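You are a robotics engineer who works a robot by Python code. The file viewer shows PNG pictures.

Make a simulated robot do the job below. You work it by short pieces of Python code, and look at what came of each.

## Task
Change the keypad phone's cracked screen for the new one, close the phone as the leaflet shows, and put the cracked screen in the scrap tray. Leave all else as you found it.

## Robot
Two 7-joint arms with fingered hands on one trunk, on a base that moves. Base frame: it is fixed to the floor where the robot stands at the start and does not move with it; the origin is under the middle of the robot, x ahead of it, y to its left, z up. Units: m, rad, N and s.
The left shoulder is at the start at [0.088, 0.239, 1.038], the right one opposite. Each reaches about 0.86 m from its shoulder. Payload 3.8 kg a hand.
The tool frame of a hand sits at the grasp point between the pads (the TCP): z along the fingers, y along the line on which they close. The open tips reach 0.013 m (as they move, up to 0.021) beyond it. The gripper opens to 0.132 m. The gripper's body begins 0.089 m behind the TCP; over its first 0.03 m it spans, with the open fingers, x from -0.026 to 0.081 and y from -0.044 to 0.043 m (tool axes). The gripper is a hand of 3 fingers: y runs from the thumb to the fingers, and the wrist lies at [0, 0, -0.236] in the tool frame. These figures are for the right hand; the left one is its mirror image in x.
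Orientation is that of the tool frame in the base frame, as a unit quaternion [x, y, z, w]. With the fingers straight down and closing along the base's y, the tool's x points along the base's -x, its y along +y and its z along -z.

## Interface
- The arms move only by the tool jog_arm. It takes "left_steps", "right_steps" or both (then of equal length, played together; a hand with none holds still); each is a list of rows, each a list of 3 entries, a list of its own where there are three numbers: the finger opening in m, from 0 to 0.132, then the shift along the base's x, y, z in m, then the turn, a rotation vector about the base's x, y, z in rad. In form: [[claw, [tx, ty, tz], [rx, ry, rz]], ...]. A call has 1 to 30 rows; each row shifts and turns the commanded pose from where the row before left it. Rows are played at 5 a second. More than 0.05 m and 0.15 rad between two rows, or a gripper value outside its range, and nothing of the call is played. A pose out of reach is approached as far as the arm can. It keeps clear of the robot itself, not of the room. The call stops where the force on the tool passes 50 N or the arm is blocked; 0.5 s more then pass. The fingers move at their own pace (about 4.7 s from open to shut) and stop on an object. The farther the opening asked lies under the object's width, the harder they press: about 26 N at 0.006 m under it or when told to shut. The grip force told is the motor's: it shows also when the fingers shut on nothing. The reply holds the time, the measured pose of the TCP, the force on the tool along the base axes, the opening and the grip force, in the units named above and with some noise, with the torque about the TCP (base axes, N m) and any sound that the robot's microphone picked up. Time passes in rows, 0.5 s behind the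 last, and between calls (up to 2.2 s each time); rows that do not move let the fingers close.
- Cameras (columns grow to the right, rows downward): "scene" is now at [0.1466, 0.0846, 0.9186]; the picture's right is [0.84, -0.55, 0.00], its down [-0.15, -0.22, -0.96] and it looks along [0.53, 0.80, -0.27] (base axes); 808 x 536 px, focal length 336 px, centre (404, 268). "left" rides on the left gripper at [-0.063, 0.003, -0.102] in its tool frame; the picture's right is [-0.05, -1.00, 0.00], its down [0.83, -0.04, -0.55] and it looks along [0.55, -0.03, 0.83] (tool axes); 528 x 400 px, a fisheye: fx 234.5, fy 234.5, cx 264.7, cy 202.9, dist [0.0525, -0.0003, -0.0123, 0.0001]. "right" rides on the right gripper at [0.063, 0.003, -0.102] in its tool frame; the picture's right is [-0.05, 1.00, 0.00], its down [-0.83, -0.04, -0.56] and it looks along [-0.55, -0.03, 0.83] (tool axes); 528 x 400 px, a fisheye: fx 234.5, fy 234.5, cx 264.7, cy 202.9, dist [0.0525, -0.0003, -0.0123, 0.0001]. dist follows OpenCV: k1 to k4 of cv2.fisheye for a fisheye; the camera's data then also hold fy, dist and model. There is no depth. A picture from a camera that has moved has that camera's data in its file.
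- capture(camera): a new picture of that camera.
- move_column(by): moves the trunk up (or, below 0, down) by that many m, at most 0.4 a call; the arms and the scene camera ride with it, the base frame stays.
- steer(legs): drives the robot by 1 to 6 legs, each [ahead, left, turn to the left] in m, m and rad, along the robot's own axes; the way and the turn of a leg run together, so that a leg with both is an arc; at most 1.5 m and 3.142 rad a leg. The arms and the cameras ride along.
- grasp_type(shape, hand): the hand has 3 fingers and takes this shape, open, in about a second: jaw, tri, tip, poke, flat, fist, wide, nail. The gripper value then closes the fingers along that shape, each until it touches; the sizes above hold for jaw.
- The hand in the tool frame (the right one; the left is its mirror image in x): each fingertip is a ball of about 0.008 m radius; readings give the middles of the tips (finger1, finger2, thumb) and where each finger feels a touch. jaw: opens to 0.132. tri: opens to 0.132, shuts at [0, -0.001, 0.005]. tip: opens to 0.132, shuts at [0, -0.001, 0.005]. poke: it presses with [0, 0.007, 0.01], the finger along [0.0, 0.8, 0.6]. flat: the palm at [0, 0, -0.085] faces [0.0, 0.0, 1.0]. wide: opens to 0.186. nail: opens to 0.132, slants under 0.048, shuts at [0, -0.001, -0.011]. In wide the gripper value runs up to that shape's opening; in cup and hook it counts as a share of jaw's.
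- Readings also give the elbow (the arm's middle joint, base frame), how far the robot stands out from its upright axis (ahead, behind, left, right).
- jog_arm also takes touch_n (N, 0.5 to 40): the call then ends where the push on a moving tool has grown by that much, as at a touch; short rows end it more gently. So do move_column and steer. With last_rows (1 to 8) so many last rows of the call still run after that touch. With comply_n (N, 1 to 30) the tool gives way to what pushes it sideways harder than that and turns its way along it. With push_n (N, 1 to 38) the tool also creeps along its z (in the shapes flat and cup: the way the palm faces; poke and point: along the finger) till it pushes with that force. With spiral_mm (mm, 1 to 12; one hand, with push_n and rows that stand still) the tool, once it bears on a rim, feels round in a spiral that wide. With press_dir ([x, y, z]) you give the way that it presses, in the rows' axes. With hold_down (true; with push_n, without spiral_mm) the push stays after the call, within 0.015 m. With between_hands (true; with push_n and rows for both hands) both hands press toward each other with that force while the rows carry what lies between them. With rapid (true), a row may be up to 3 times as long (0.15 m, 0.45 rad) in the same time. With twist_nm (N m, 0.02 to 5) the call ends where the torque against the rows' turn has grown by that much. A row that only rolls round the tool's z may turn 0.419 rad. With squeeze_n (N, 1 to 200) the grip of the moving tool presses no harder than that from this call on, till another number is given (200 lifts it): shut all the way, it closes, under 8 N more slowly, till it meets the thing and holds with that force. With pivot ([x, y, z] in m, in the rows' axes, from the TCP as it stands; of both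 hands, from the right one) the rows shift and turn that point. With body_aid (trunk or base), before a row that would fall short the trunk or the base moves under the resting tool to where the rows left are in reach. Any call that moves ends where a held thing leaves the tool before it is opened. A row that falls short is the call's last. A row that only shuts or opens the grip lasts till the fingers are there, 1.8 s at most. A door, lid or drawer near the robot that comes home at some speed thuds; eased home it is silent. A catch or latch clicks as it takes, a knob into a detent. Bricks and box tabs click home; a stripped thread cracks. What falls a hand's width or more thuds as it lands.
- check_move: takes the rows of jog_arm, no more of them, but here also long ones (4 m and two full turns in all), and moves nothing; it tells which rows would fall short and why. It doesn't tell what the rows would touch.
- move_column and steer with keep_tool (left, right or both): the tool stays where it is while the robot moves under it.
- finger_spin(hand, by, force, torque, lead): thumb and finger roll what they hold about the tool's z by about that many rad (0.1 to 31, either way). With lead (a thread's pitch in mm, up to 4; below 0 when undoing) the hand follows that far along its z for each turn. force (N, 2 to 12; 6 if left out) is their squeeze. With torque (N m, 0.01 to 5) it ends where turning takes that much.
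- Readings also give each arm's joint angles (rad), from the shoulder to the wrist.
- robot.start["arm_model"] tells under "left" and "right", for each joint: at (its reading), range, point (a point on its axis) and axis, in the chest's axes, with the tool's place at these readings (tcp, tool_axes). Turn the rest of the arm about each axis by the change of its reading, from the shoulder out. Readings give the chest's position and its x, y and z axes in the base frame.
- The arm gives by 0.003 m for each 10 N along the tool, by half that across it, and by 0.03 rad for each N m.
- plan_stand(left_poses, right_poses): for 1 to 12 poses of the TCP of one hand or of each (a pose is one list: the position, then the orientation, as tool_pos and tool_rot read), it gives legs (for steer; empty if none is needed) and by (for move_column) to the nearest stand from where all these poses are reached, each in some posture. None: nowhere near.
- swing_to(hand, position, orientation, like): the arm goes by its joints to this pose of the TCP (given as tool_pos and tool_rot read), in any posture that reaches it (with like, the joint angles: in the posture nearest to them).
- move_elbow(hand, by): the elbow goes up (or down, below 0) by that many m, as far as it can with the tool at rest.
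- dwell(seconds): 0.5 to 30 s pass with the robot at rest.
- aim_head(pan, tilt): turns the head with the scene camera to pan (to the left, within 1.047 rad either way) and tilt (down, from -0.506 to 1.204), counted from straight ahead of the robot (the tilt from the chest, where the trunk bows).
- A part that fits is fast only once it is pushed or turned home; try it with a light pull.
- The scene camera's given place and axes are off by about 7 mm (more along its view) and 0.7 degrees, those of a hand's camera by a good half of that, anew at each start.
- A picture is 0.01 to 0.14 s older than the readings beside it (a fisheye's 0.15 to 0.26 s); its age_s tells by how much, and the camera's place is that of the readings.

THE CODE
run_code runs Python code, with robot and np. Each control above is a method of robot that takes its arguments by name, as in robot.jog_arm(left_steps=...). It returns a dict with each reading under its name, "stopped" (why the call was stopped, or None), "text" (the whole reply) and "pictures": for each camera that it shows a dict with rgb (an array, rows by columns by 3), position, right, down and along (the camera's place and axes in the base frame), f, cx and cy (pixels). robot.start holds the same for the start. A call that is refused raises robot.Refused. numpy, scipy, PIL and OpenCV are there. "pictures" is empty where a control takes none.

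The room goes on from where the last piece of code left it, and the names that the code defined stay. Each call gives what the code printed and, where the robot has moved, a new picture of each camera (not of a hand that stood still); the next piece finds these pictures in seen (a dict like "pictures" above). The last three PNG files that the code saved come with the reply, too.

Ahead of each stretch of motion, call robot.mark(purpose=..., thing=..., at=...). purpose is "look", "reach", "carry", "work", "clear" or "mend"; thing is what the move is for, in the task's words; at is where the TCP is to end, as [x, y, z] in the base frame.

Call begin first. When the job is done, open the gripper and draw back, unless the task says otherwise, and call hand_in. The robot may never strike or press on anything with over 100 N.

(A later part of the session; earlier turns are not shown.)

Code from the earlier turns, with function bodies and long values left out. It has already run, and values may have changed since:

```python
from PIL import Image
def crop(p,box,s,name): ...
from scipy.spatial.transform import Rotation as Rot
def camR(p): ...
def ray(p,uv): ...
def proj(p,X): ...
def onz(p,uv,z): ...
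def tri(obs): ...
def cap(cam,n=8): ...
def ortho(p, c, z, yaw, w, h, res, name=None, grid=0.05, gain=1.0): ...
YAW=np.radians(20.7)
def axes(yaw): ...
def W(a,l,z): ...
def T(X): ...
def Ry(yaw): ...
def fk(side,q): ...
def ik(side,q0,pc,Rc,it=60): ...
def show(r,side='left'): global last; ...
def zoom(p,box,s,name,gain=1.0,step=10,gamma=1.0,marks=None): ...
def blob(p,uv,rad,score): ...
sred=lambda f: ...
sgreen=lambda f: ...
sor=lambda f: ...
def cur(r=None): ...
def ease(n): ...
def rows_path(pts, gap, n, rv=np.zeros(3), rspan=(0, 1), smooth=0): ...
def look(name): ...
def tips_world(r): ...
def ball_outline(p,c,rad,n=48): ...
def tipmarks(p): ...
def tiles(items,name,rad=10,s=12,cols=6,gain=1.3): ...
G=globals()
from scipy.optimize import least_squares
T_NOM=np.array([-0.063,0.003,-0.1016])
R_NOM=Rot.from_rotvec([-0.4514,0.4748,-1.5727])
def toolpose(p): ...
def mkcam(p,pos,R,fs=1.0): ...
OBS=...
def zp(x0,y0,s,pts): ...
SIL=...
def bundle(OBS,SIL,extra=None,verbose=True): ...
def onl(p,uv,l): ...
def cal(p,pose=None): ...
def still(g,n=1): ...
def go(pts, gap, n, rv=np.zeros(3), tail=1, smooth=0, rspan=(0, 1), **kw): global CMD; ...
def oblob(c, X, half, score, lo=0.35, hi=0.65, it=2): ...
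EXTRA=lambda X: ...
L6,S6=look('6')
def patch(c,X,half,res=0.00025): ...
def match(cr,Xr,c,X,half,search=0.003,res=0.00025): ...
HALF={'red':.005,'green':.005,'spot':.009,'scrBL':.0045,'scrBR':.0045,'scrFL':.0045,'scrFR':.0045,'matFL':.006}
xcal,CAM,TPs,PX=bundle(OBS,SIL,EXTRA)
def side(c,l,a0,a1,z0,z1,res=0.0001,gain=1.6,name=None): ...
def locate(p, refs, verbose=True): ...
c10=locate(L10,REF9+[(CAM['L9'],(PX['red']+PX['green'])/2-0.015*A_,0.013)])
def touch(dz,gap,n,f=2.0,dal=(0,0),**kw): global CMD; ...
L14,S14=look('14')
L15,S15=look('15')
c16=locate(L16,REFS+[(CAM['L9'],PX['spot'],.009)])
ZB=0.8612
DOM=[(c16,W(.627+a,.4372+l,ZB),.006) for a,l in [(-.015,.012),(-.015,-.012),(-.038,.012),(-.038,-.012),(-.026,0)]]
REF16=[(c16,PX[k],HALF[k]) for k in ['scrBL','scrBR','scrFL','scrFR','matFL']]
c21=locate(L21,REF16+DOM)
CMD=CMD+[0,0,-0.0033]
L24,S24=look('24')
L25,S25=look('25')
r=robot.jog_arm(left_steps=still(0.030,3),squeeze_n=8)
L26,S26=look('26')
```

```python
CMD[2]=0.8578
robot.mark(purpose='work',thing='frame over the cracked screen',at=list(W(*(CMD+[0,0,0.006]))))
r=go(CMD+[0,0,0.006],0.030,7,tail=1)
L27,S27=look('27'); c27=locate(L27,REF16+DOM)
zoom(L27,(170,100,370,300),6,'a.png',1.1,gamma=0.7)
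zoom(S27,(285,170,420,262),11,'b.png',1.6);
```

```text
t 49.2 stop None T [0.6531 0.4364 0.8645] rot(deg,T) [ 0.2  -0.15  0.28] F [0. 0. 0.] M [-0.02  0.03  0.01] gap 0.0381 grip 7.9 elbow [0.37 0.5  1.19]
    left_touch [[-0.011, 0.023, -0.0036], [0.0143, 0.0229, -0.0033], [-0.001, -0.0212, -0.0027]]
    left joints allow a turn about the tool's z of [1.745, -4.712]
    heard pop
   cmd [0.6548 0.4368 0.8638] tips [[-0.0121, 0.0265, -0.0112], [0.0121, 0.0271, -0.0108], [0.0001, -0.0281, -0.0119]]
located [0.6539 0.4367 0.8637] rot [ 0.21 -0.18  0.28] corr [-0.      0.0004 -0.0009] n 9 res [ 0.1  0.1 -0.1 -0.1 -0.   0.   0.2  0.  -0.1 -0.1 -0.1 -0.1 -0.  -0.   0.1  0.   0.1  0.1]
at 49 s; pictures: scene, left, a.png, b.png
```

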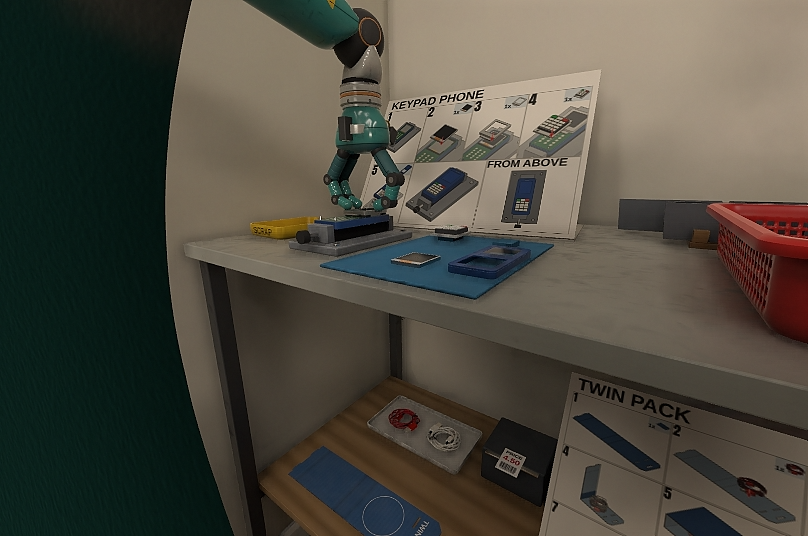

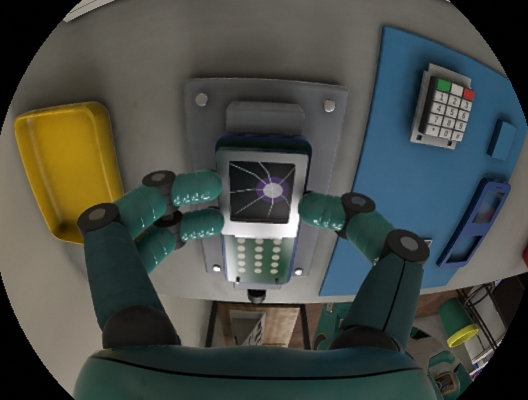

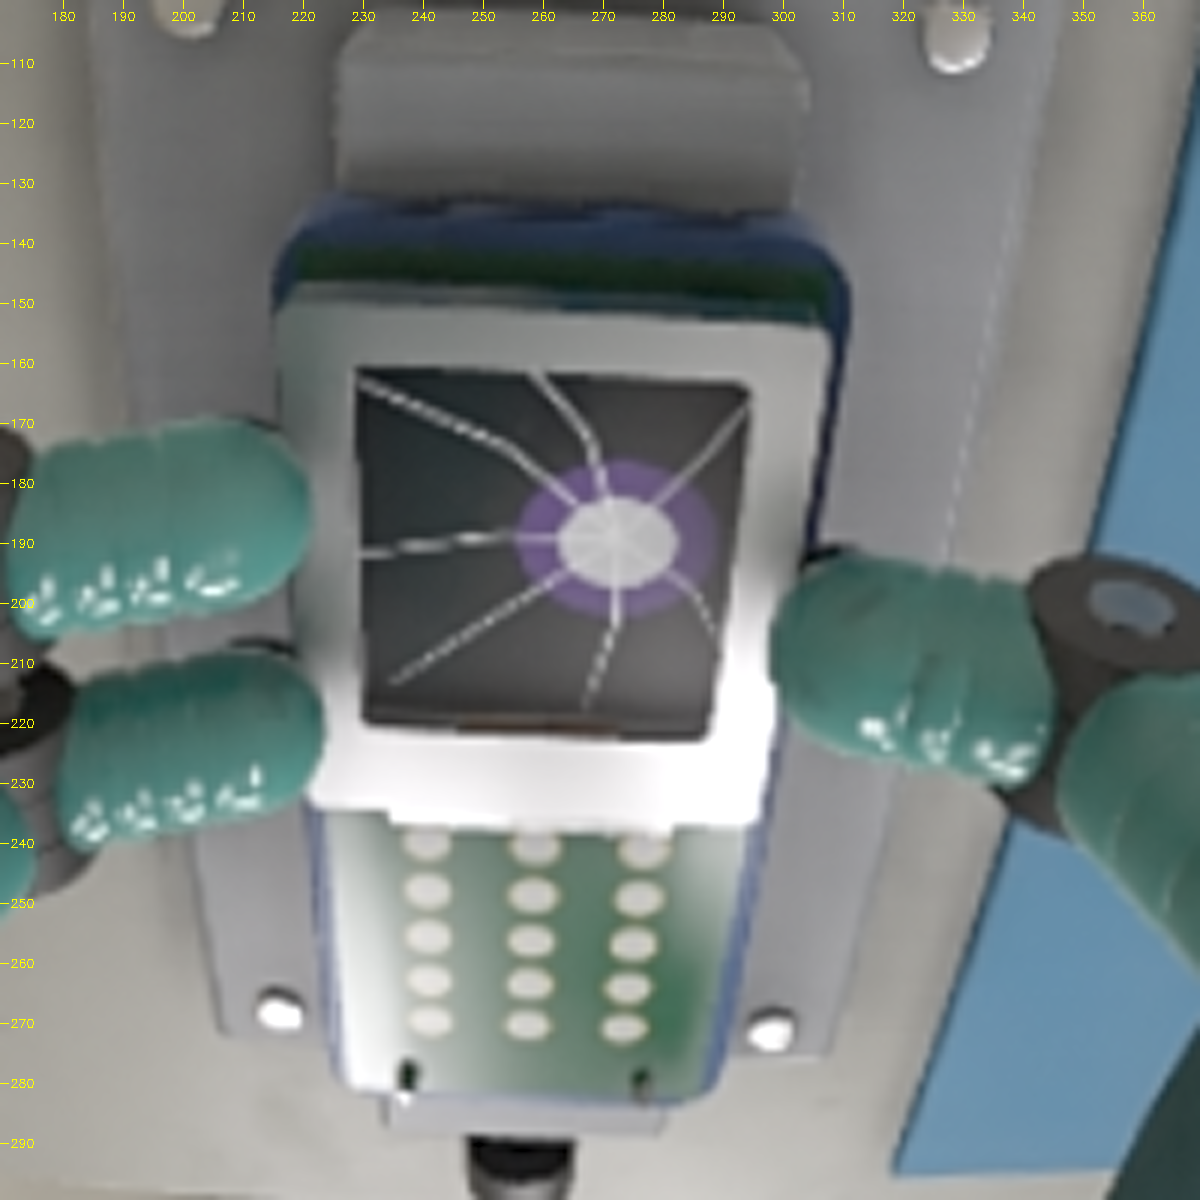

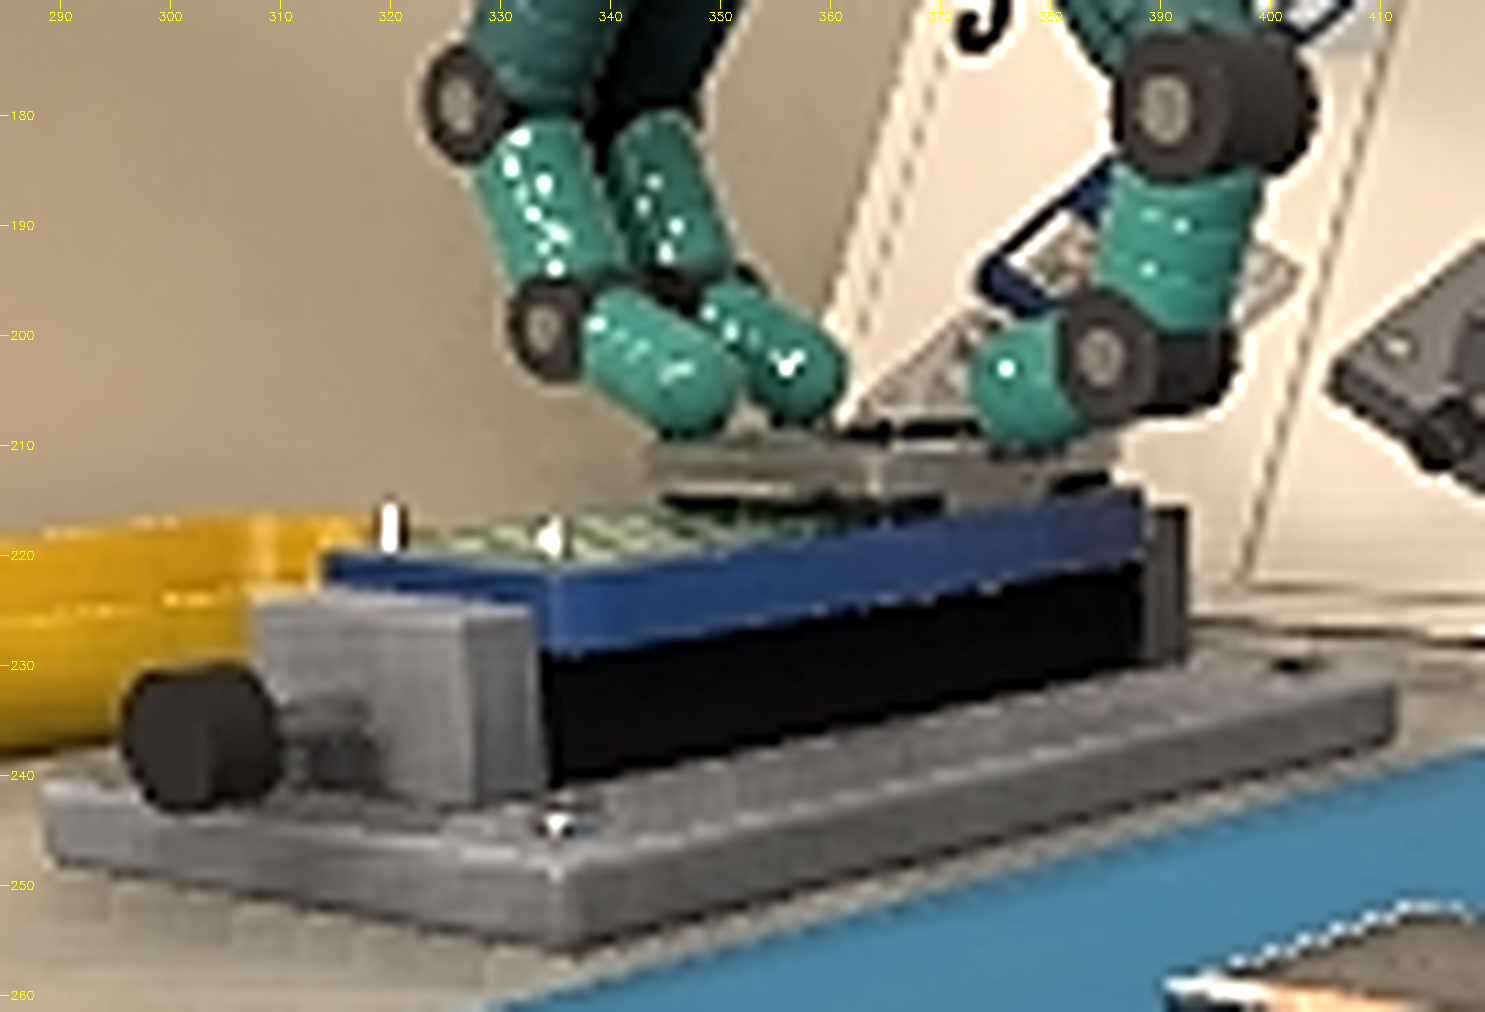

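```python
robot.mark(purpose='carry',thing='frame over the cracked screen',at=list(W(0.64,0.305,0.824)))
r=go(CMD+[0,0,0.008],0.030,2,tail=1)
L28,S28=look('28'); c28=locate(L28,REF16+DOM)
if r['left_gripper_force']>4 and not r['stopped']:
    r=go([CMD+[0,0,0.008],[0.648,0.36,0.878],[0.641,0.305,0.858],[0.641,0.305,0.830]],0.030,12,smooth=2,tail=1)
    L29,S29=look('29'); print(T(toolpose(L29)[0]))
    zoom(L29,(130,40,400,300),5,'a.png',1.1,gamma=0.8)
    zoom(S29,(330,190,520,285),8,'b.png',1.6)
    zoom(S29,(335,200,400,230),22,'c.png',1.6)
```

```text
t 50.1 stop None T [0.6538 0.4369 0.8726] rot(deg,T) [ 0.2  -0.15  0.28] F [-0.3 -0.2 -1.1] M [-0.01  0.04  0.03] gap 0.0385 grip 8.0 elbow [0.37 0.5  1.19]
    left_touch [[-0.0115, 0.0232, -0.0032], [0.0135, 0.0232, -0.0027], [-0.0002, -0.022, -0.0027]]
    left joints allow a turn about the tool's z of [1.745, -4.712]
   cmd [0.6548 0.4368 0.8718] tips [[-0.0124, 0.0279, -0.011], [0.0121, 0.0279, -0.0099], [0.0001, -0.0281, -0.0119]]
located [0.6537 0.4371 0.8721] rot [ 0.19 -0.18  0.32] corr [-0.  0.  0.] n 8 res [ 0.   0.1 -0.  -0.2 -0.1 -0.1  0.1  0.1  0.  -0.1 -0.  -0.   0.  -0.   0.   0.1]
t 52.9 stop None T [0.6405 0.3045 0.8302] rot(deg,T) [ 0.23 -0.04  0.28] F [-0.9 -0.4  0.2] M [ 0.01 -0.04 -0.01] gap 0.0385 grip 8.0 elbow [0.42 0.5  1.14]
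    left_touch [[-0.0105, 0.023, -0.0031], [0.0148, 0.0231, -0.0032], [-0.001, -0.0221, -0.003]]
    left joints allow a turn about the tool's z of [2.269, -3.665]
   cmd [0.641 0.305 0.83 ] tips [[-0.0124, 0.0279, -0.011], [0.0121, 0.0279, -0.0099], [0.0001, -0.0281, -0.0119]]
[0.6402 0.3048 0.8301]
at 53 s; pictures: scene, left, a.png, b.png, c.png
```

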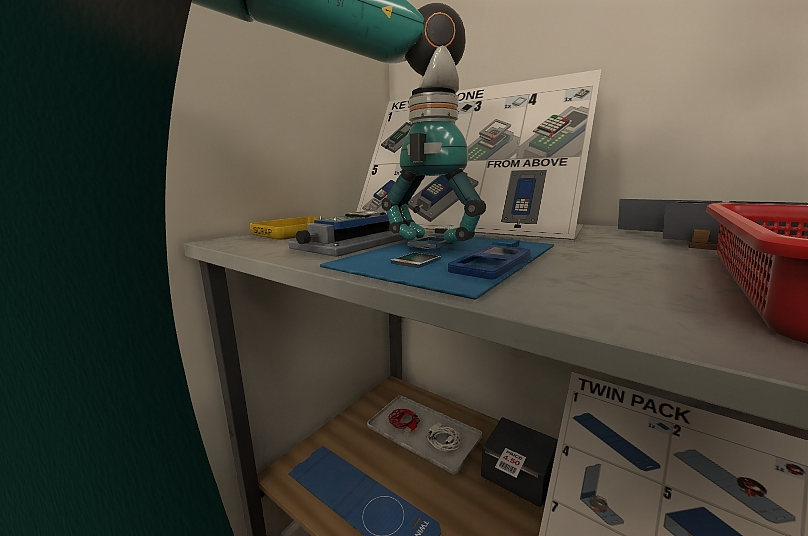

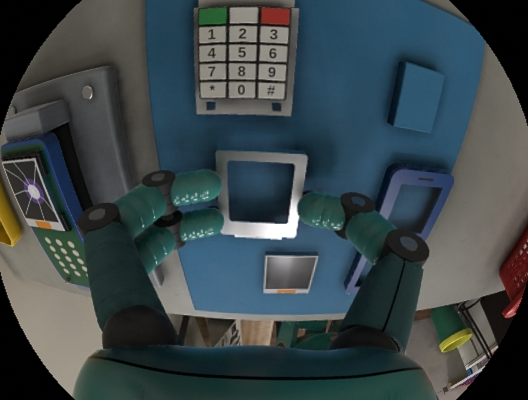

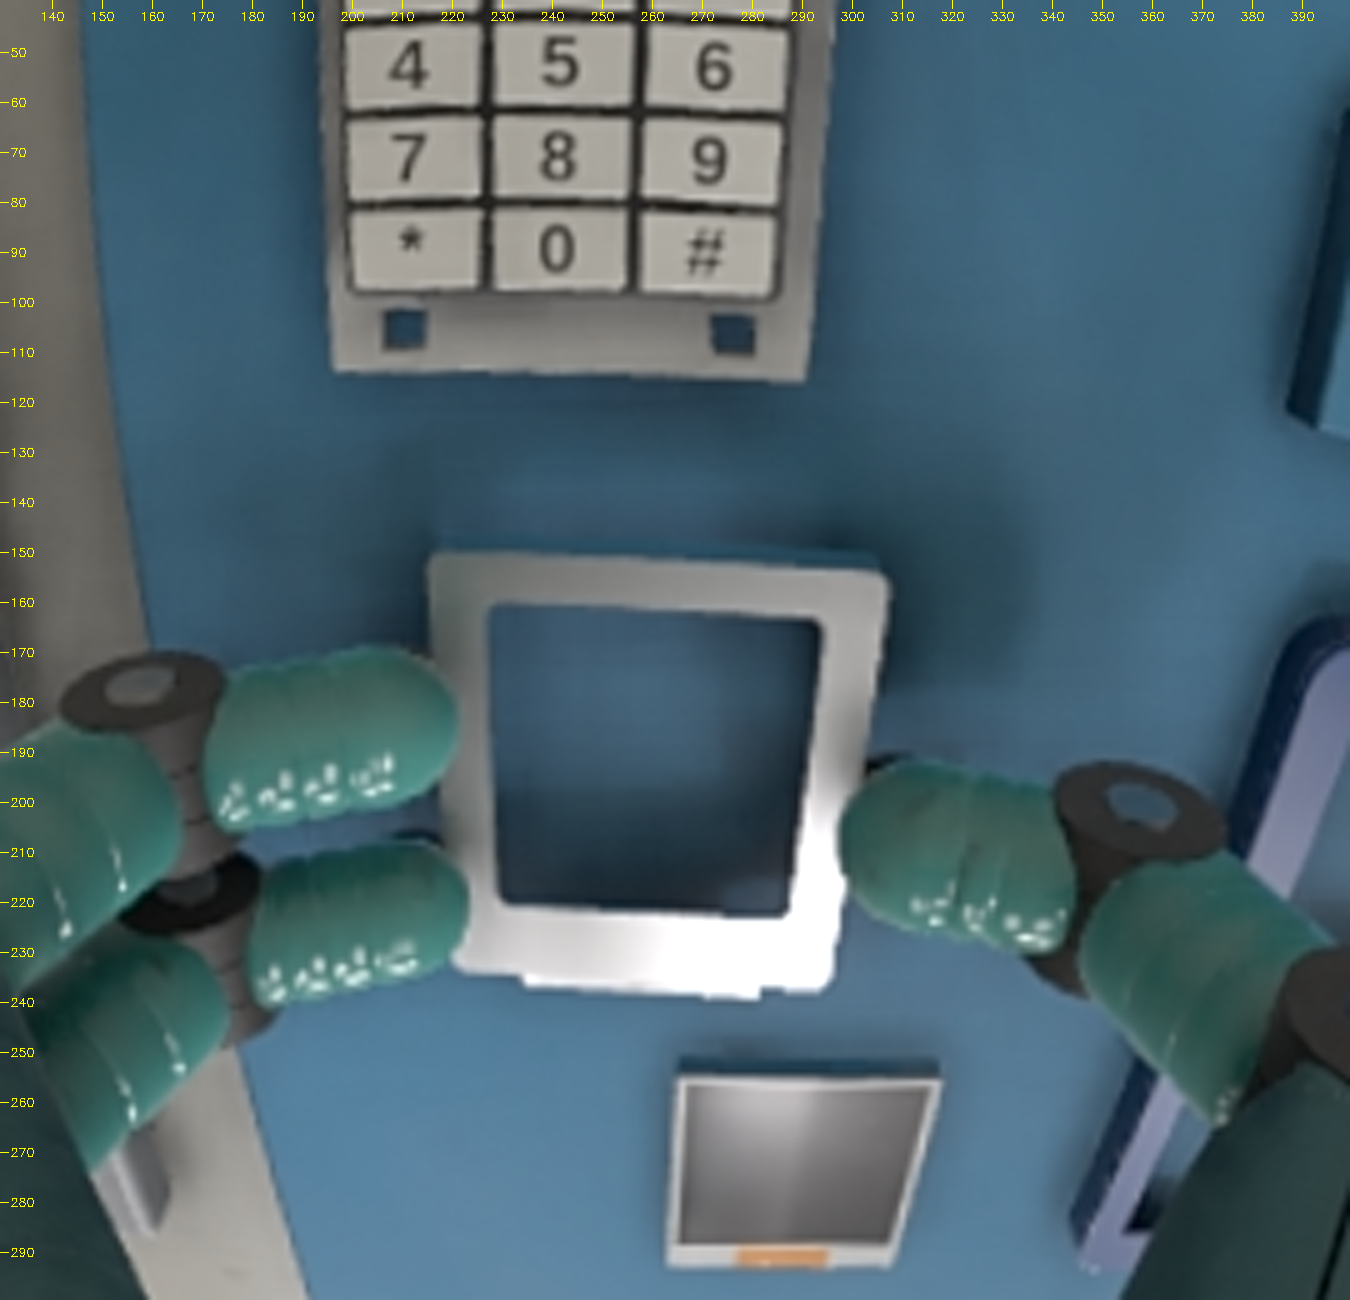

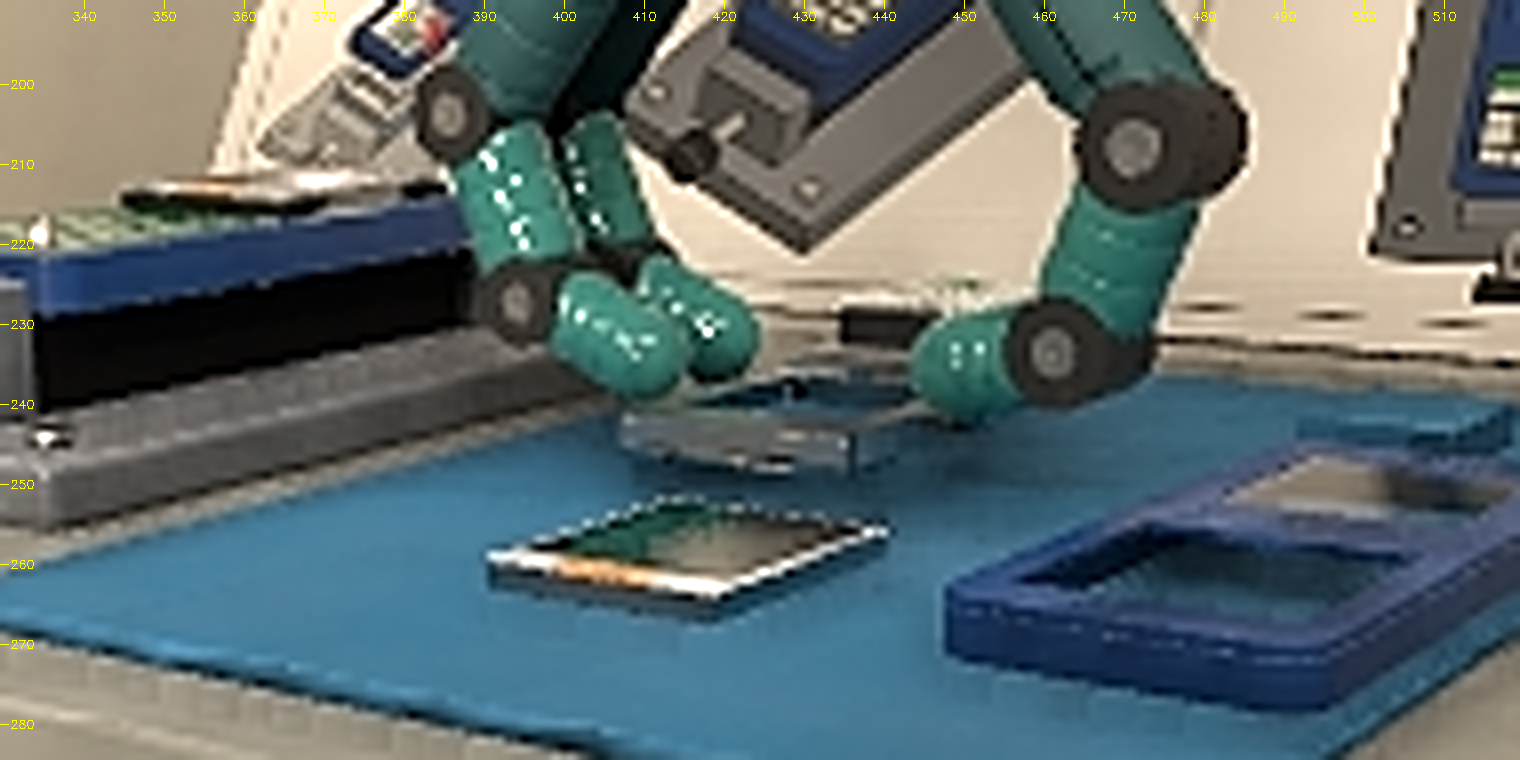

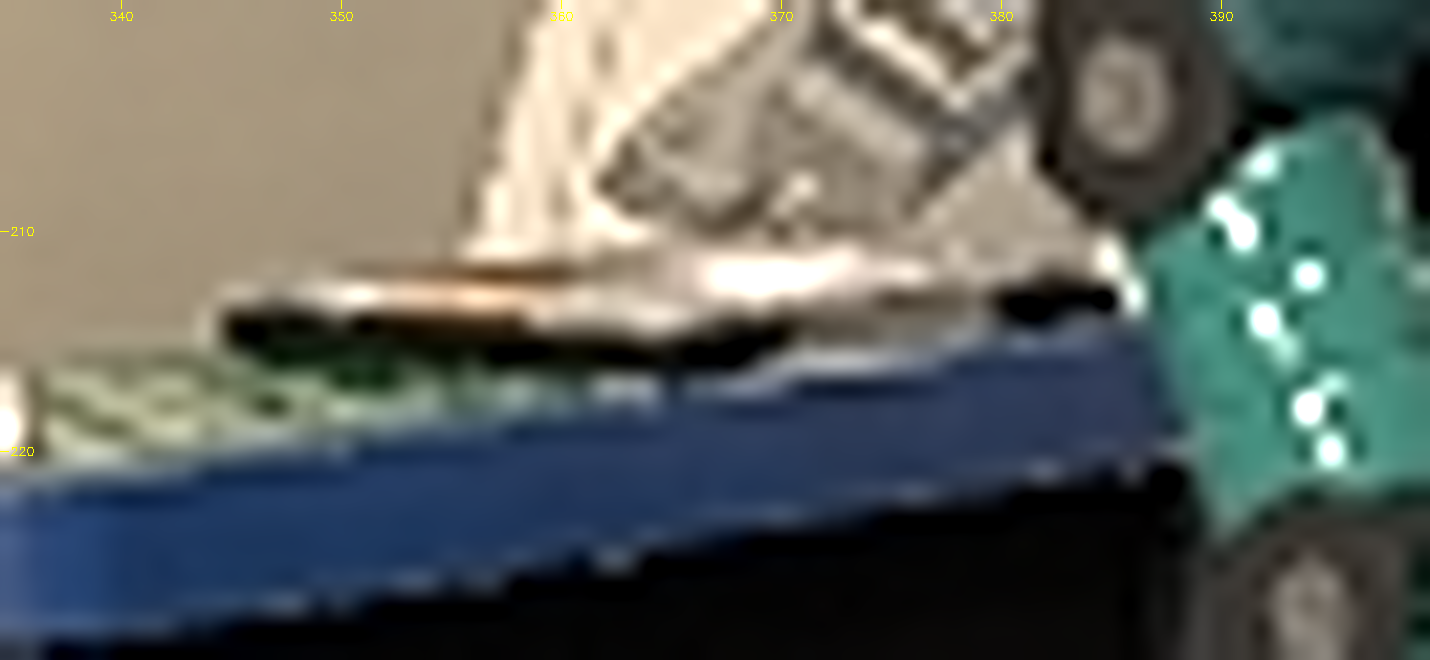

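```python
r=touch(-0.009,0.030,6)
L30,S30=look('30'); print(T(toolpose(L30)[0]))
assert r['stopped']
FRAME_MAT=CMD.copy()
robot.mark(purpose='clear',thing='frame over the cracked screen',at=list(W(*CMD)))
r=robot.jog_arm(left_steps=still(0.049,1)); show(r)
L31,S31=look('31')
tgt=[0.6548,0.4372,0.878]
robot.mark(purpose='reach',thing='cracked screen',at=list(W(*tgt)))
r=go([CMD+[0,0,0.035],[0.645,0.345,0.884],[0.6548,0.4372,0.890],tgt],[0.049]*5+[0.044]*7,12,smooth=2,tail=2)
L32,S32=look('32'); c32=locate(L32,REF16+DOM)
zoom(L32,(190,100,350,280),7,'a.png',1.1,gamma=0.7)
zoom(S32,(285,170,490,272),7,'b.png',1.6);
Image.fromarray(np.hstack([ortho(c,W(.654,.437,0),0.8652,YAW,0.07,0.08,0.0001,None,0.005,1.8) for c in (c32,cal(L29))])).save('c.png')
```

```text
t 54.5 stop stopped in row 5 (left hand): the force on the tool changed by as much as was asked; the commanded pose now lies on the row's line, as far along as the tool got T [0.6405 0.3057 0.8252] rot(deg,T) [ 0.2  -0.15  0.28] F [0.  0.3 0.8] M [0.05 0.04 0.  ] gap 0.0385 grip 7.9 elbow [0.42 0.5  1.14]
    left_touch [[-0.0103, 0.0232, -0.0034], [0.0133, 0.0234, -0.0036], [-0.001, -0.0218, -0.0028]]
    left joints allow a turn about the tool's z of [2.269, -3.665]
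    stopped in row 5 (left hand) the force on the tool changed by as much as was asked; the commanded pose now lies on the row's line, as far along as the tool got
   cmd [0.641 0.305 0.821] tips [[-0.0124, 0.0279, -0.011], [0.0121, 0.0279, -0.0099], [0.0001, -0.0281, -0.0119]]
   CMD now [0.641  0.305  0.8252]
[0.6404 0.3058 0.8252]
t 55.5 stop None T [0.6407 0.3059 0.8251] rot(deg,T) [ 0.2  -0.15  0.28] F [-0.3 -0.2  1.1] M [-0.   -0.03 -0.01] gap 0.0495 grip 0.0 elbow [0.42 0.5  1.14]
    left_mean force [0.21, -0.44, 0.18]
    right_mean force [-0.19, -0.01, 0.24]
    left joints allow a turn about the tool's z of [2.269, -3.665]
t 58.4 stop None T [0.6547 0.4366 0.8783] rot(deg,T) [ 0.2  -0.15  0.28] F [ 0.5 -0.5 -0.4] M [-0.03  0.01 -0.03] gap 0.0429 grip 0.1 elbow [0.37 0.5  1.2 ]
    left_mean force [0.19, 0.47, -0.08]
    right_mean force [-0.04, -0.19, 0.0]
    left joints allow a turn about the tool's z of [1.745, -4.712]
   cmd [0.6548 0.4372 0.878 ] tips [[-0.0122, 0.0301, -0.01], [0.0125, 0.0294, -0.0109], [-0.0005, -0.0309, -0.0113]]
located [0.6541 0.4378 0.8788] rot [ 0.13 -0.15  0.32] corr [0.     0.0008 0.0007] n 10 res [-0.1  0.   0.  -0.   0.1 -0.  -0.   0.1  0.1 -0.  -0.  -0.   0.   0.   0.  -0.1 -0.  -0.  -0.   0. ]
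at 58 s; pictures: scene, left, a.png, b.png, c.png
```

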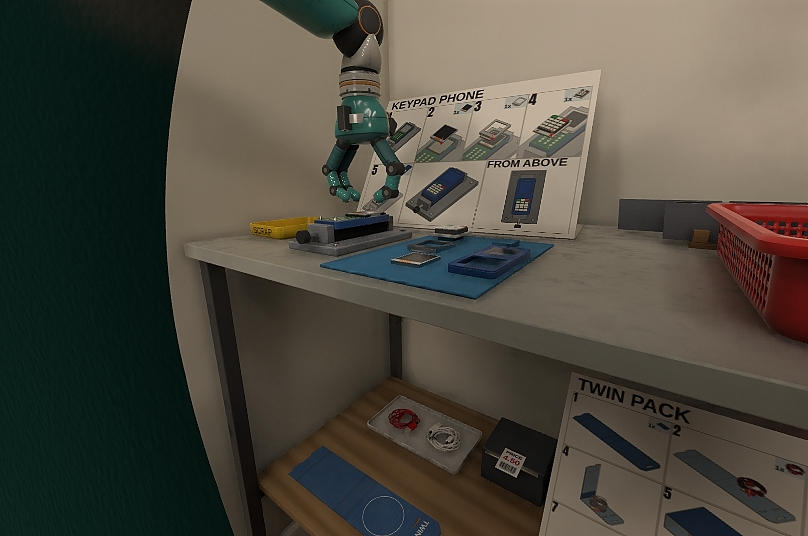

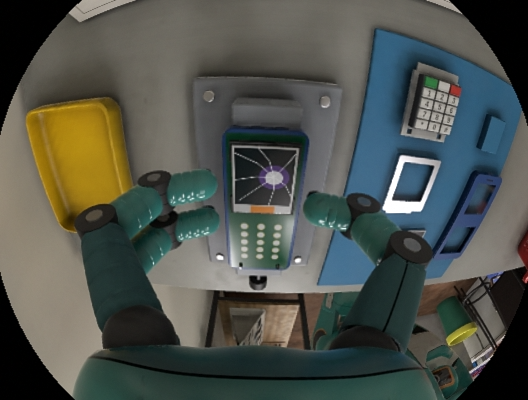

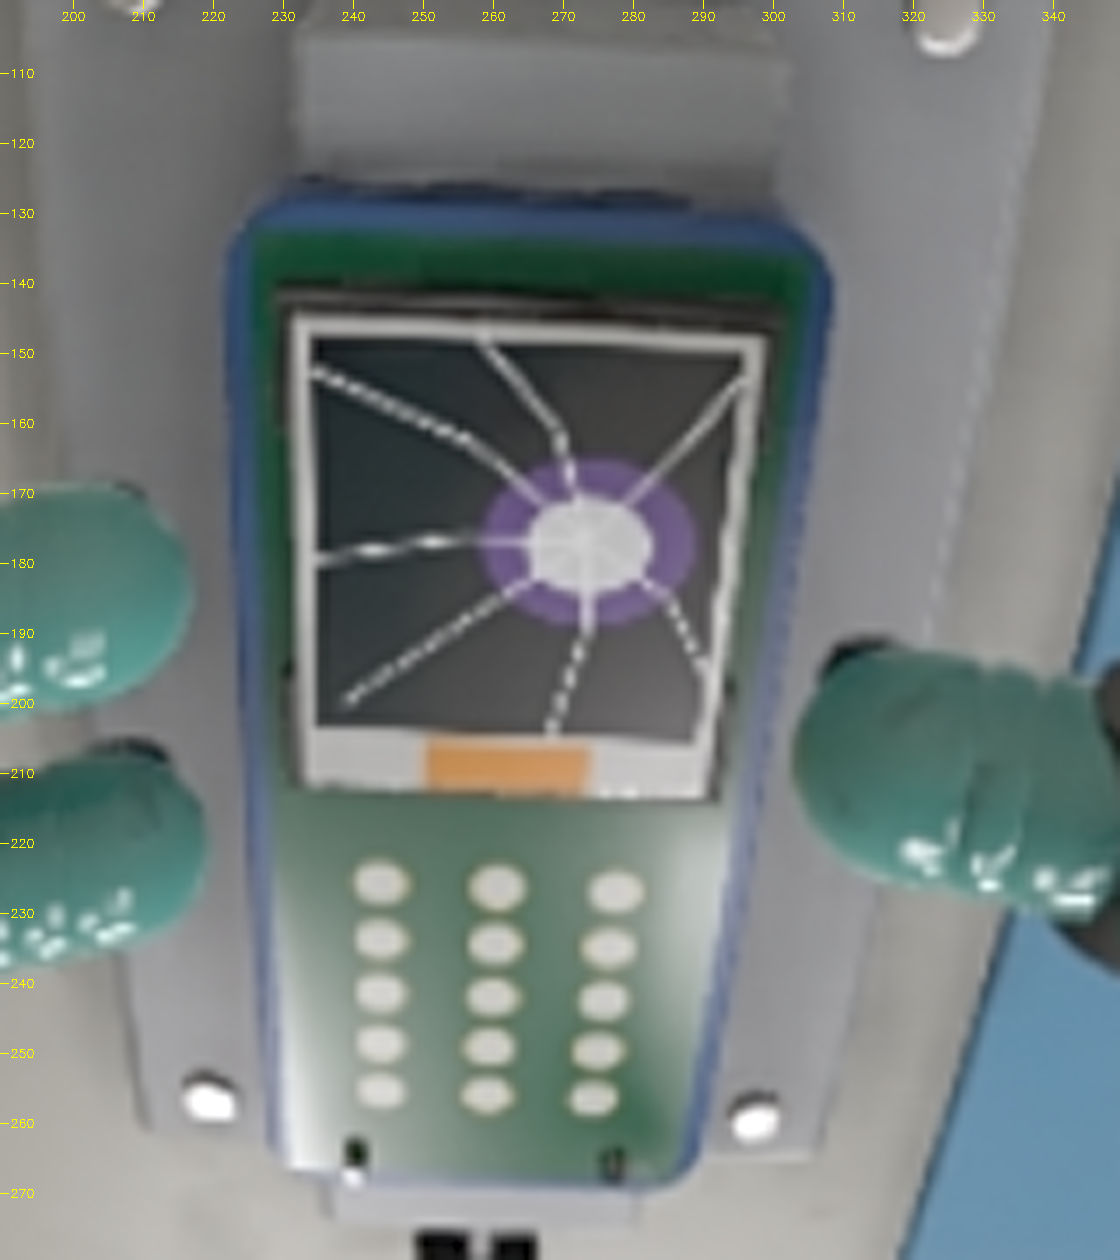

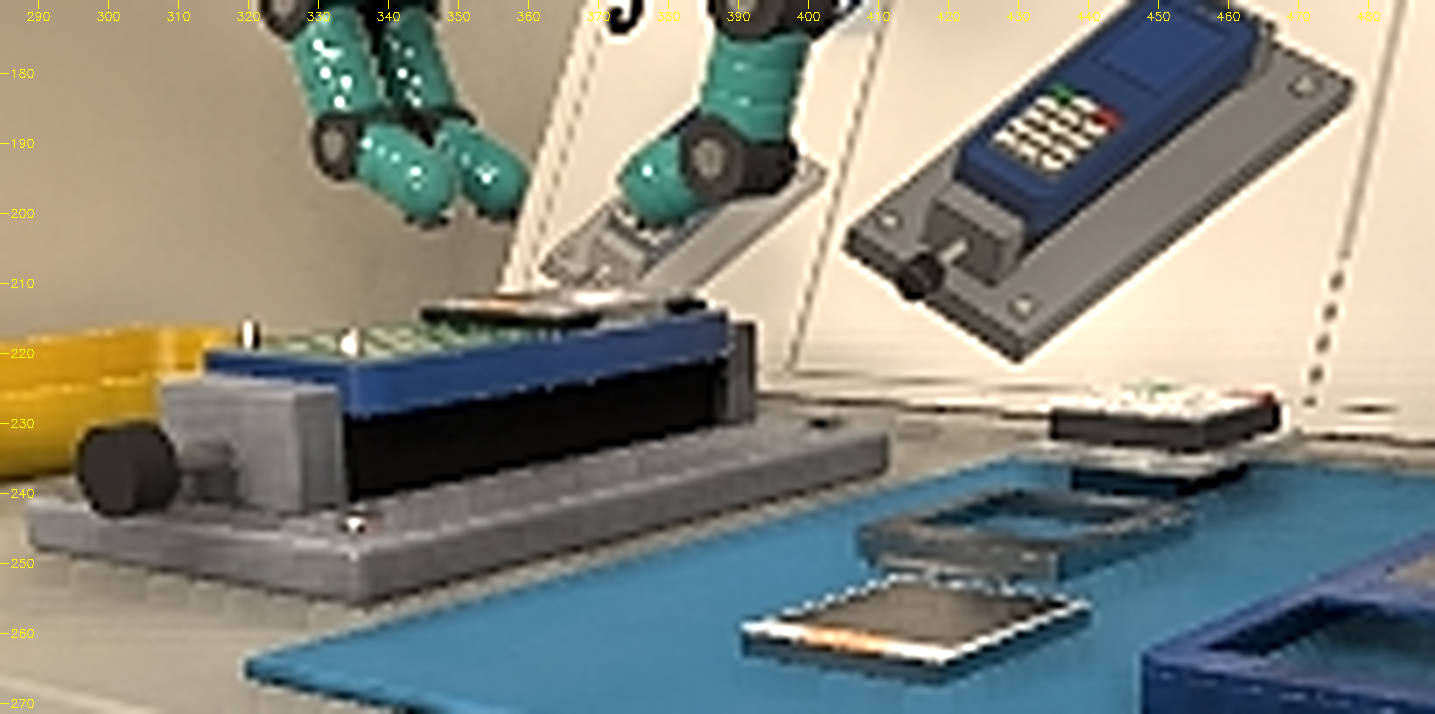

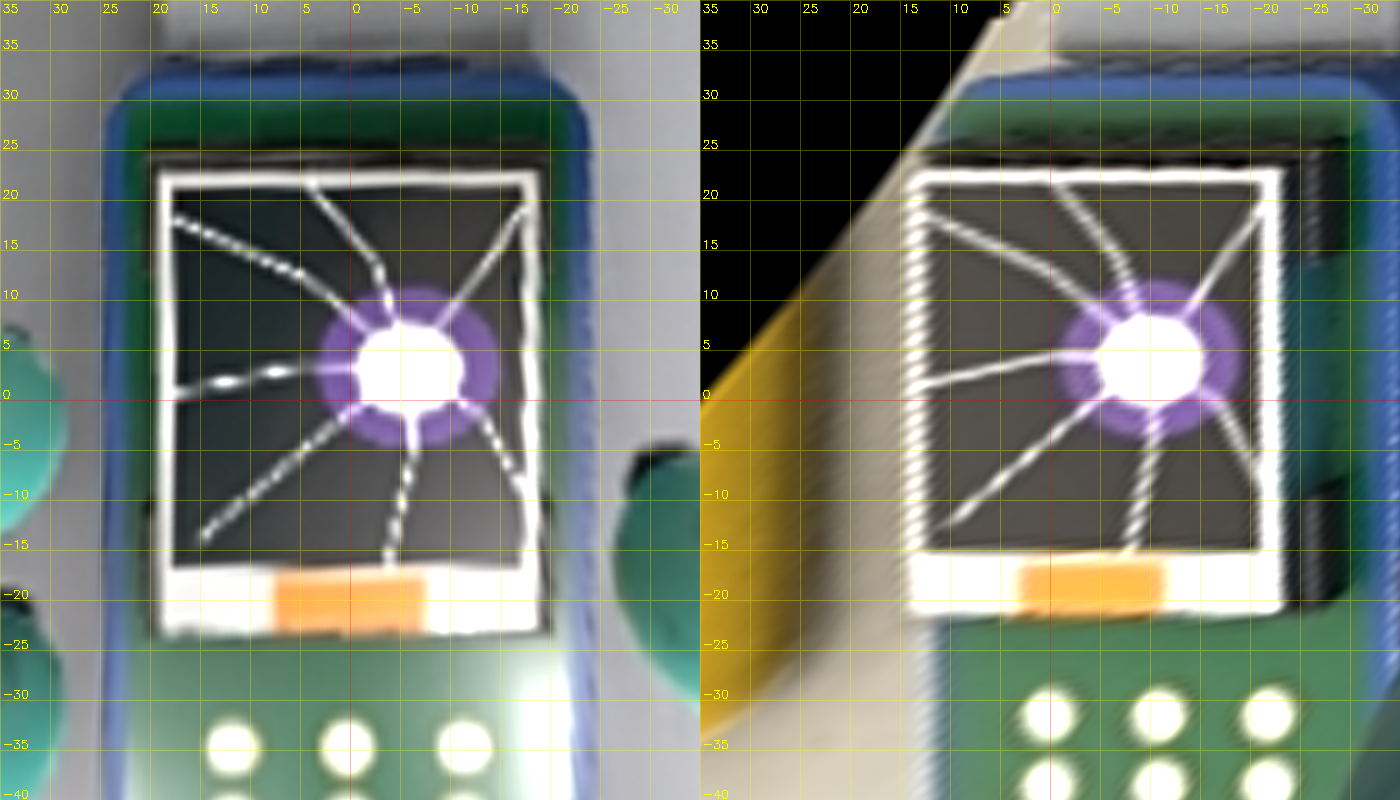

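```python
OB2={k:list(v) for k,v in OBS.items()}
def add(k,v,uv): OB2[k]=[o for o in OB2.get(k,[]) if o[0]!=v]+[(v,np.array(uv,float))]
def addm(k,cr,Xr,v,c,hf,guess=None,search=.006,thr=.8):
    X,sc_=match(cr,Xr,c,Xr if guess is None else guess,hf,search)
    if X is not None and sc_>thr: add(k,v,proj(c,X)[0]); print(k,v,round(sc_,2),T(X-Xr)*1000)
    else: print('   no',k,v,round(sc_,2))
c29=cal(L29); c14=cal(L14); c6=cal(L6); c31=cal(L31); c15=cal(L15)
for v,c in [('L16',c16),('L32',c32),('L21',c21),('L10',c10)]:
    for k in ['scrBL','scrBR','scrFL','scrFR','matFL','spot']:
        if v=='L10' and k in('scrFL','scrFR'): continue
        addm(k,CAM['L9' if k=='spot' else 'L3'],PX[k],v,c,HALF[k],search=.002)
for v,c in [('L29',c29),('L15',c15)]:
    addm('spot',CAM['L9'],PX['spot'],v,c,.007,search=.007,thr=.7)
addm('scrBR',CAM['L3'],PX['scrBR'],'L29',c29,.0045,thr=.6); addm('scrBL',CAM['L3'],PX['scrBL'],'L15',c15,.0045,thr=.5)
add('scrFR','L6',(52,227.5)); add('matFR','L6',(289,282.4))
for v,c in [('L9',CAM['L9']),('L10',c10),('L29',c29),('L15',c15)]: addm('orange',CAM['L1'],PX['orange'],v,c,.009,search=.008,thr=.6)
for i,(a,l) in enumerate([(-.015,.012),(-.015,-.012),(-.038,-.012)]):
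    X=W(.627+a,.4372+l,ZB); add('dom%d'%i,'L16',proj(c16,X)[0])
    for v,c in [('L32',c32),('L21',c21),('L29',c29)]: addm('dom%d'%i,c16,X,v,c,.006,guess=X+(W(.001,-.004,0) if v=='L29' else 0),search=.003)
for k,sc_,dl in [('red2',sred,-.0119),('green2',sgreen,.0119)]:
    X=W(.7283,.316+dl,.8425)
    for v,c in [('L15',c15),('L16',c16),('L32',c32),('L29',c29),('L21',c21)]: add(k,v,oblob(c,X,(.007,.009),sc_,it=4))
tiles([(k+' '+v,G[v],uv) for k,o in OB2.items() for v,uv in o if v in('L29','L15','L6') or k in('red2','green2','orange')],'a.png',rad=12,s=8,cols=8)
```

```text
scrBL L16 0.92 [-0.1161 -0.2081  0.    ]
scrBR L16 0.89 [ 0.0126 -0.0457  0.    ]
scrFL L16 0.99 [-0.0553  0.1817  0.    ]
scrFR L16 0.97 [-0.3105 -0.0244  0.    ]
matFL L16 1.0 [-0.5411 -0.045   0.    ]
spot L16 0.98 [ 0.0751 -0.0318  0.    ]
scrBL L32 0.95 [-0.0881 -0.2585  0.    ]
scrBR L32 0.93 [ 0.0449 -0.1362  0.    ]
scrFL L32 0.98 [-0.1191  0.2759  0.    ]
scrFR L32 0.98 [-0.2382 -0.0349  0.    ]
matFL L32 1.0 [-0.6005  0.0437  0.    ]
spot L32 0.97 [ 0.053  -0.0464  0.    ]
scrBL L21 0.94 [ 0.0264 -0.0328  0.    ]
scrBR L21 0.96 [ 0.0153 -0.1579  0.    ]
scrFL L21 0.97 [-0.2022  0.0836  0.    ]
scrFR L21 0.96 [-0.1361  0.0207  0.    ]
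matFL L21 0.99 [-0.6205  0.0216  0.    ]
spot L21 0.96 [-0.0341 -0.0644  0.    ]
scrBL L10 0.95 [-0.0312 -0.1685  0.    ]
scrBR L10 0.95 [-0.1038 -0.034   0.    ]
matFL L10 0.99 [-0.5551  0.1634  0.    ]
spot L10 1.0 [-0.0119  0.01    0.    ]
spot L29 0.98 [ 1.0152 -4.5859  0.    ]
spot L15 0.78 [ 2.0387 -0.3679  0.    ]
scrBR L29 0.71 [-0.2692 -2.8978  0.    ]
scrBL L15 0.77 [ 0.9812 -1.6911  0.    ]
orange L9 0.75 [ 0.8615 -6.8015  0.    ]
orange L10 0.9 [ 0.4827 -0.8863  0.    ]
orange L29 0.96 [ 3.0029 -0.3751  0.    ]
orange L15 0.95 [ 2.1846 -0.4558  0.    ]
dom0 L32 0.99 [-0.0203 -0.0169  0.    ]
dom0 L21 0.86 [-0.0459 -0.043   0.    ]
dom0 L29 0.97 [ 2.1988 -5.1267  0.    ]
dom1 L32 0.98 [0.04   0.0147 0.    ]
dom1 L21 0.96 [0.0036 0.0168 0.    ]
dom1 L29 0.88 [ 2.1083 -4.0544  0.    ]
dom2 L32 0.99 [-0.0047 -0.0177  0.    ]
dom2 L21 0.92 [-0.0269  0.0686  0.    ]
   no dom2 L29 0.64
at 58 s; pictures: a.png
```

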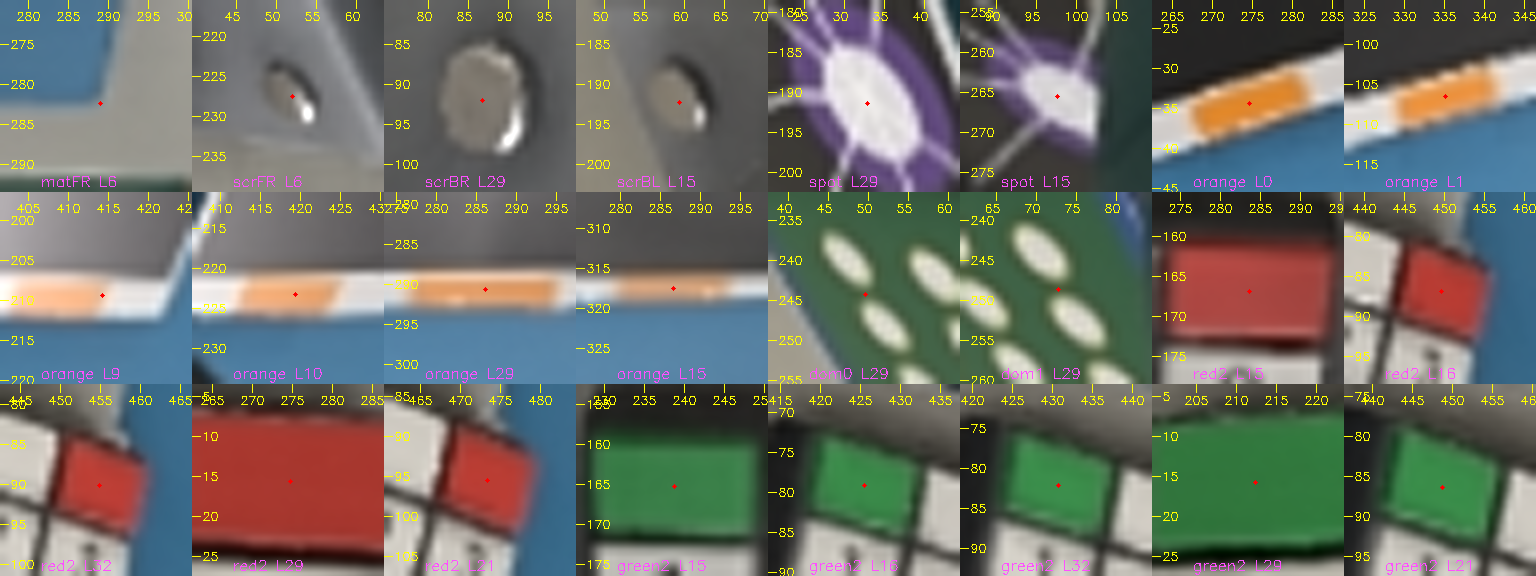

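```python
OB2['orange']=[o for o in OB2['orange'] if o[0]!='L9']; OB2['spot']=[o for o in OB2['spot'] if o[0]!='L15']
def bundle2(OBS,SIL,extra,sig_int,sigp=.0005,sigr=.001):
    views=sorted({v for o in OBS.values() for v,_ in o}|{s_[0] for s_ in SIL})
    names=list(OBS); X0=np.array([tri([(cal(G[v]),uv) for v,uv in OBS[k]])[0] for k in names])
    TP={v:toolpose(G[v]) for v in views if v[0]=='L'}; TPM={v:TP[v][1].as_matrix() for v in TP}
    SR={v:camR(G[v]) for v in views if v[0]=='S'}; RN=R_NOM.as_matrix()
    byv={v:([i for i,k in enumerate(names) for w,uv in OBS[k] if w==v],np.array([uv for k in names for w,uv in OBS[k] if w==v])) for v in views}
    NP=20
    def unpack(x):
        cams={}; tp={}; D=x[NP:NP+6*len(views)].reshape(-1,6); Ms=Rot.from_rotvec(np.vstack([x[3:6],x[9:12],D[:,3:]])).as_matrix()
        for i,v in enumerate(views):
            q={k:G[v][k] for k in G[v] if k in('f','fy','cx','cy','dist','model','f32','rgb','r')}
            if v[0]=='L':
                p=TP[v][0]+D[i,:3]; R=Ms[i+2]@TPM[v]; tp[v]=(p,R); M=R@Ms[0]@RN; q['position']=p+R@(T_NOM+x[:3])
                q['f']=q['f']*(1+x[12]); q['fy']=q['fy']*(1+x[12]+x[19]); q['cx']+=x[16]*234; q['cy']+=x[17]*234; q['dist']=q['dist']+[x[18],0,0,0]
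            else:
                M=Ms[i+2]@SR[v]@Ms[1]; q['position']=G[v]['position']+D[i,:3]+SR[v]@x[6:9]; q['f']=q['f']*(1+x[13])
            q['right'],q['down'],q['along']=M.T; cams[v]=q
        return cams,tp,X0+x[NP+6*len(views):].reshape(-1,3),D
    def res(x):
        cams,tp,X,D=unpack(x)
        out=[x[:3]/.005,x[3:6]/.007,x[6:9]/.008,x[9:12]/.012,x[12:14]/sig_int,x[14:16]/.0004,x[16:19]/sig_int,x[19:20]/(sig_int/4)]
        for i,v in enumerate(views):
            k=5 if v=='L2' else 1
            out+=[D[i,:3]/sigp/k,D[i,3:]/sigr/k]
            if len(byv[v][0]): out.append(((proj(cams[v],X[byv[v][0]])-byv[v][1])/(.3 if v[0]=='L' else .5)).ravel())
        for v,i,pts in SIL:
            p,R=tp['L'+v[1:]]; c=p+R@G[v]['r']['left_fingertips'][i]-cams[v]['position']
            out.append(np.array([np.linalg.norm(np.cross(ray(cams[v],uv),c)) for uv in pts])/.0007-([.0078,.0078,.0085][i]+x[14+(i==2)])/.0007)
        out.append(np.array(extra(dict(zip(names,X)))))
        return np.concatenate(out)
    x0=np.zeros(NP+6*len(views)+3*len(names)); x0[:16]=xcal[:16]
    so=least_squares(res,x0,x_scale=1e-3,max_nfev=6)
    x=so.x; sd=np.sqrt(np.diag(np.linalg.inv(so.jac.T@so.jac))); cams,tp,X,D=unpack(x)
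    print('cost',so.cost,len(so.fun)); print(x[:NP]); print(sd[:NP])
    for i,k in enumerate(names): print(k,T(X[i]),np.abs([proj(cams[v],X[i])[0]-uv for v,uv in OBS[k]]).max().round(1))
    for i,v in enumerate(views):
        if v in tp: print(v,T(tp[v][0]),(T(D[i,:3])*1000).round(1),np.degrees(T(D[i,3:])).round(2))
    return x,cams,tp,dict(zip(names,X))
EX2=lambda X:EXTRA(X)+[(X[a][2]-X[b][2])/.0003 for a,b in [('dom0','dom1'),('dom0','dom2'),('red2','green2')]]
import time; t0=time.time()
B2=bundle2(OB2,SIL,EX2,.015); print(time.time()-t0)
```

```text
cost 76.89438886047273 430
[-0.0059 -0.0021 -0.0105 -0.0029  0.004   0.0079 -0.0048  0.0035 -0.0001  0.0076 -0.0052  0.0147  0.0073 -0.0003 -0.0004  0.      0.0001 -0.0003 -0.0033
 -0.0012]
[0.0005 0.0004 0.0007 0.0031 0.0026 0.0021 0.0013 0.0015 0.0033 0.0032 0.003  0.0029 0.0041 0.0086 0.0002 0.0002 0.0038 0.0031 0.0027 0.0019]
matFL [0.4971 0.366  0.823 ] 0.5
matFR [0.4973 0.1781 0.8227] 0.5
scrFR [0.5536 0.3989 0.8345] 0.8
scrFL [0.5534 0.4748 0.8347] 0.2
scrBR [0.7003 0.399  0.8342] 0.2
scrBL [0.7003 0.4749 0.8347] 0.3
newFL [0.5427 0.3001 0.8289] 0.5
newFR [0.5435 0.2627 0.829 ] 0.1
red [0.6147 0.4248 0.872 ] 0.3
green [0.6146 0.4487 0.8719] 0.3
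spot [0.6575 0.4309 0.8652] 0.2
orange [0.5463 0.2812 0.8288] 0.4
slot [0.6806 0.4368 0.8696] 0.1
dom0 [0.6121 0.4489 0.8609] 0.1
dom1 [0.6122 0.4249 0.8609] 0.1
dom2 [0.589  0.4249 0.8609] 0.1
red2 [0.7279 0.3039 0.8427] 0.1
green2 [0.7277 0.3279 0.8429] 0.2
L0 [0.4563 0.3231 0.9899] [-0.6  0.1  0. ] [0.01 0.02 0.04]
L1 [0.5526 0.3666 0.9895] [ 0.  -0.6 -0.2] [-0.03  0.02 -0.01]
L10 [0.5992 0.4373 0.8748] [-1.  -0.5 -0.8] [ 0.01 -0.01  0.02]
L15 [0.7127 0.3151 0.8462] [-0.4  0.  -0.2] [-0.01 -0.   -0.02]
L16 [0.653  0.4368 0.8841] [0.6 0.1 0.2] [ 0.01 -0.01 -0.  ]
L2 [0.6202 0.4381 0.9064] [-1.7 -3.3  2.1] [-0.07  0.2  -0.54]
L21 [0.6537 0.4374 0.8586] [ 0.7  0.3 -0.8] [ 0.01 -0.    0.03]
L29 [0.6404 0.3053 0.8311] [0.1 0.5 1. ] [-0.    0.01 -0.01]
L3 [0.6281 0.4377 0.8687] [ 0.3 -0.2 -0.6] [-0.02  0.02 -0.07]
L32 [0.6542 0.4376 0.8784] [0.1 0.6 0.3] [-0.   -0.02  0.01]
L4 [0.6273 0.4371 0.8693] [ 0.1  0.2 -0.2] [-0.01 -0.02  0.02]
L5 [0.6272 0.4383 0.8778] [ 0.  -0.3 -0.7] [ 0.01 -0.01  0.01]
L6 [0.6039 0.2076 0.8433] [-0.1  0.4  1.8] [ 0.05  0.03 -0.01]
L9 [0.5987 0.4378 0.8976] [ 0.3 -0.5 -0. ] [ 0.   -0.03  0.01]
3.3341147899627686
at 58 s; pictures: none, as the robot has not moved
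```

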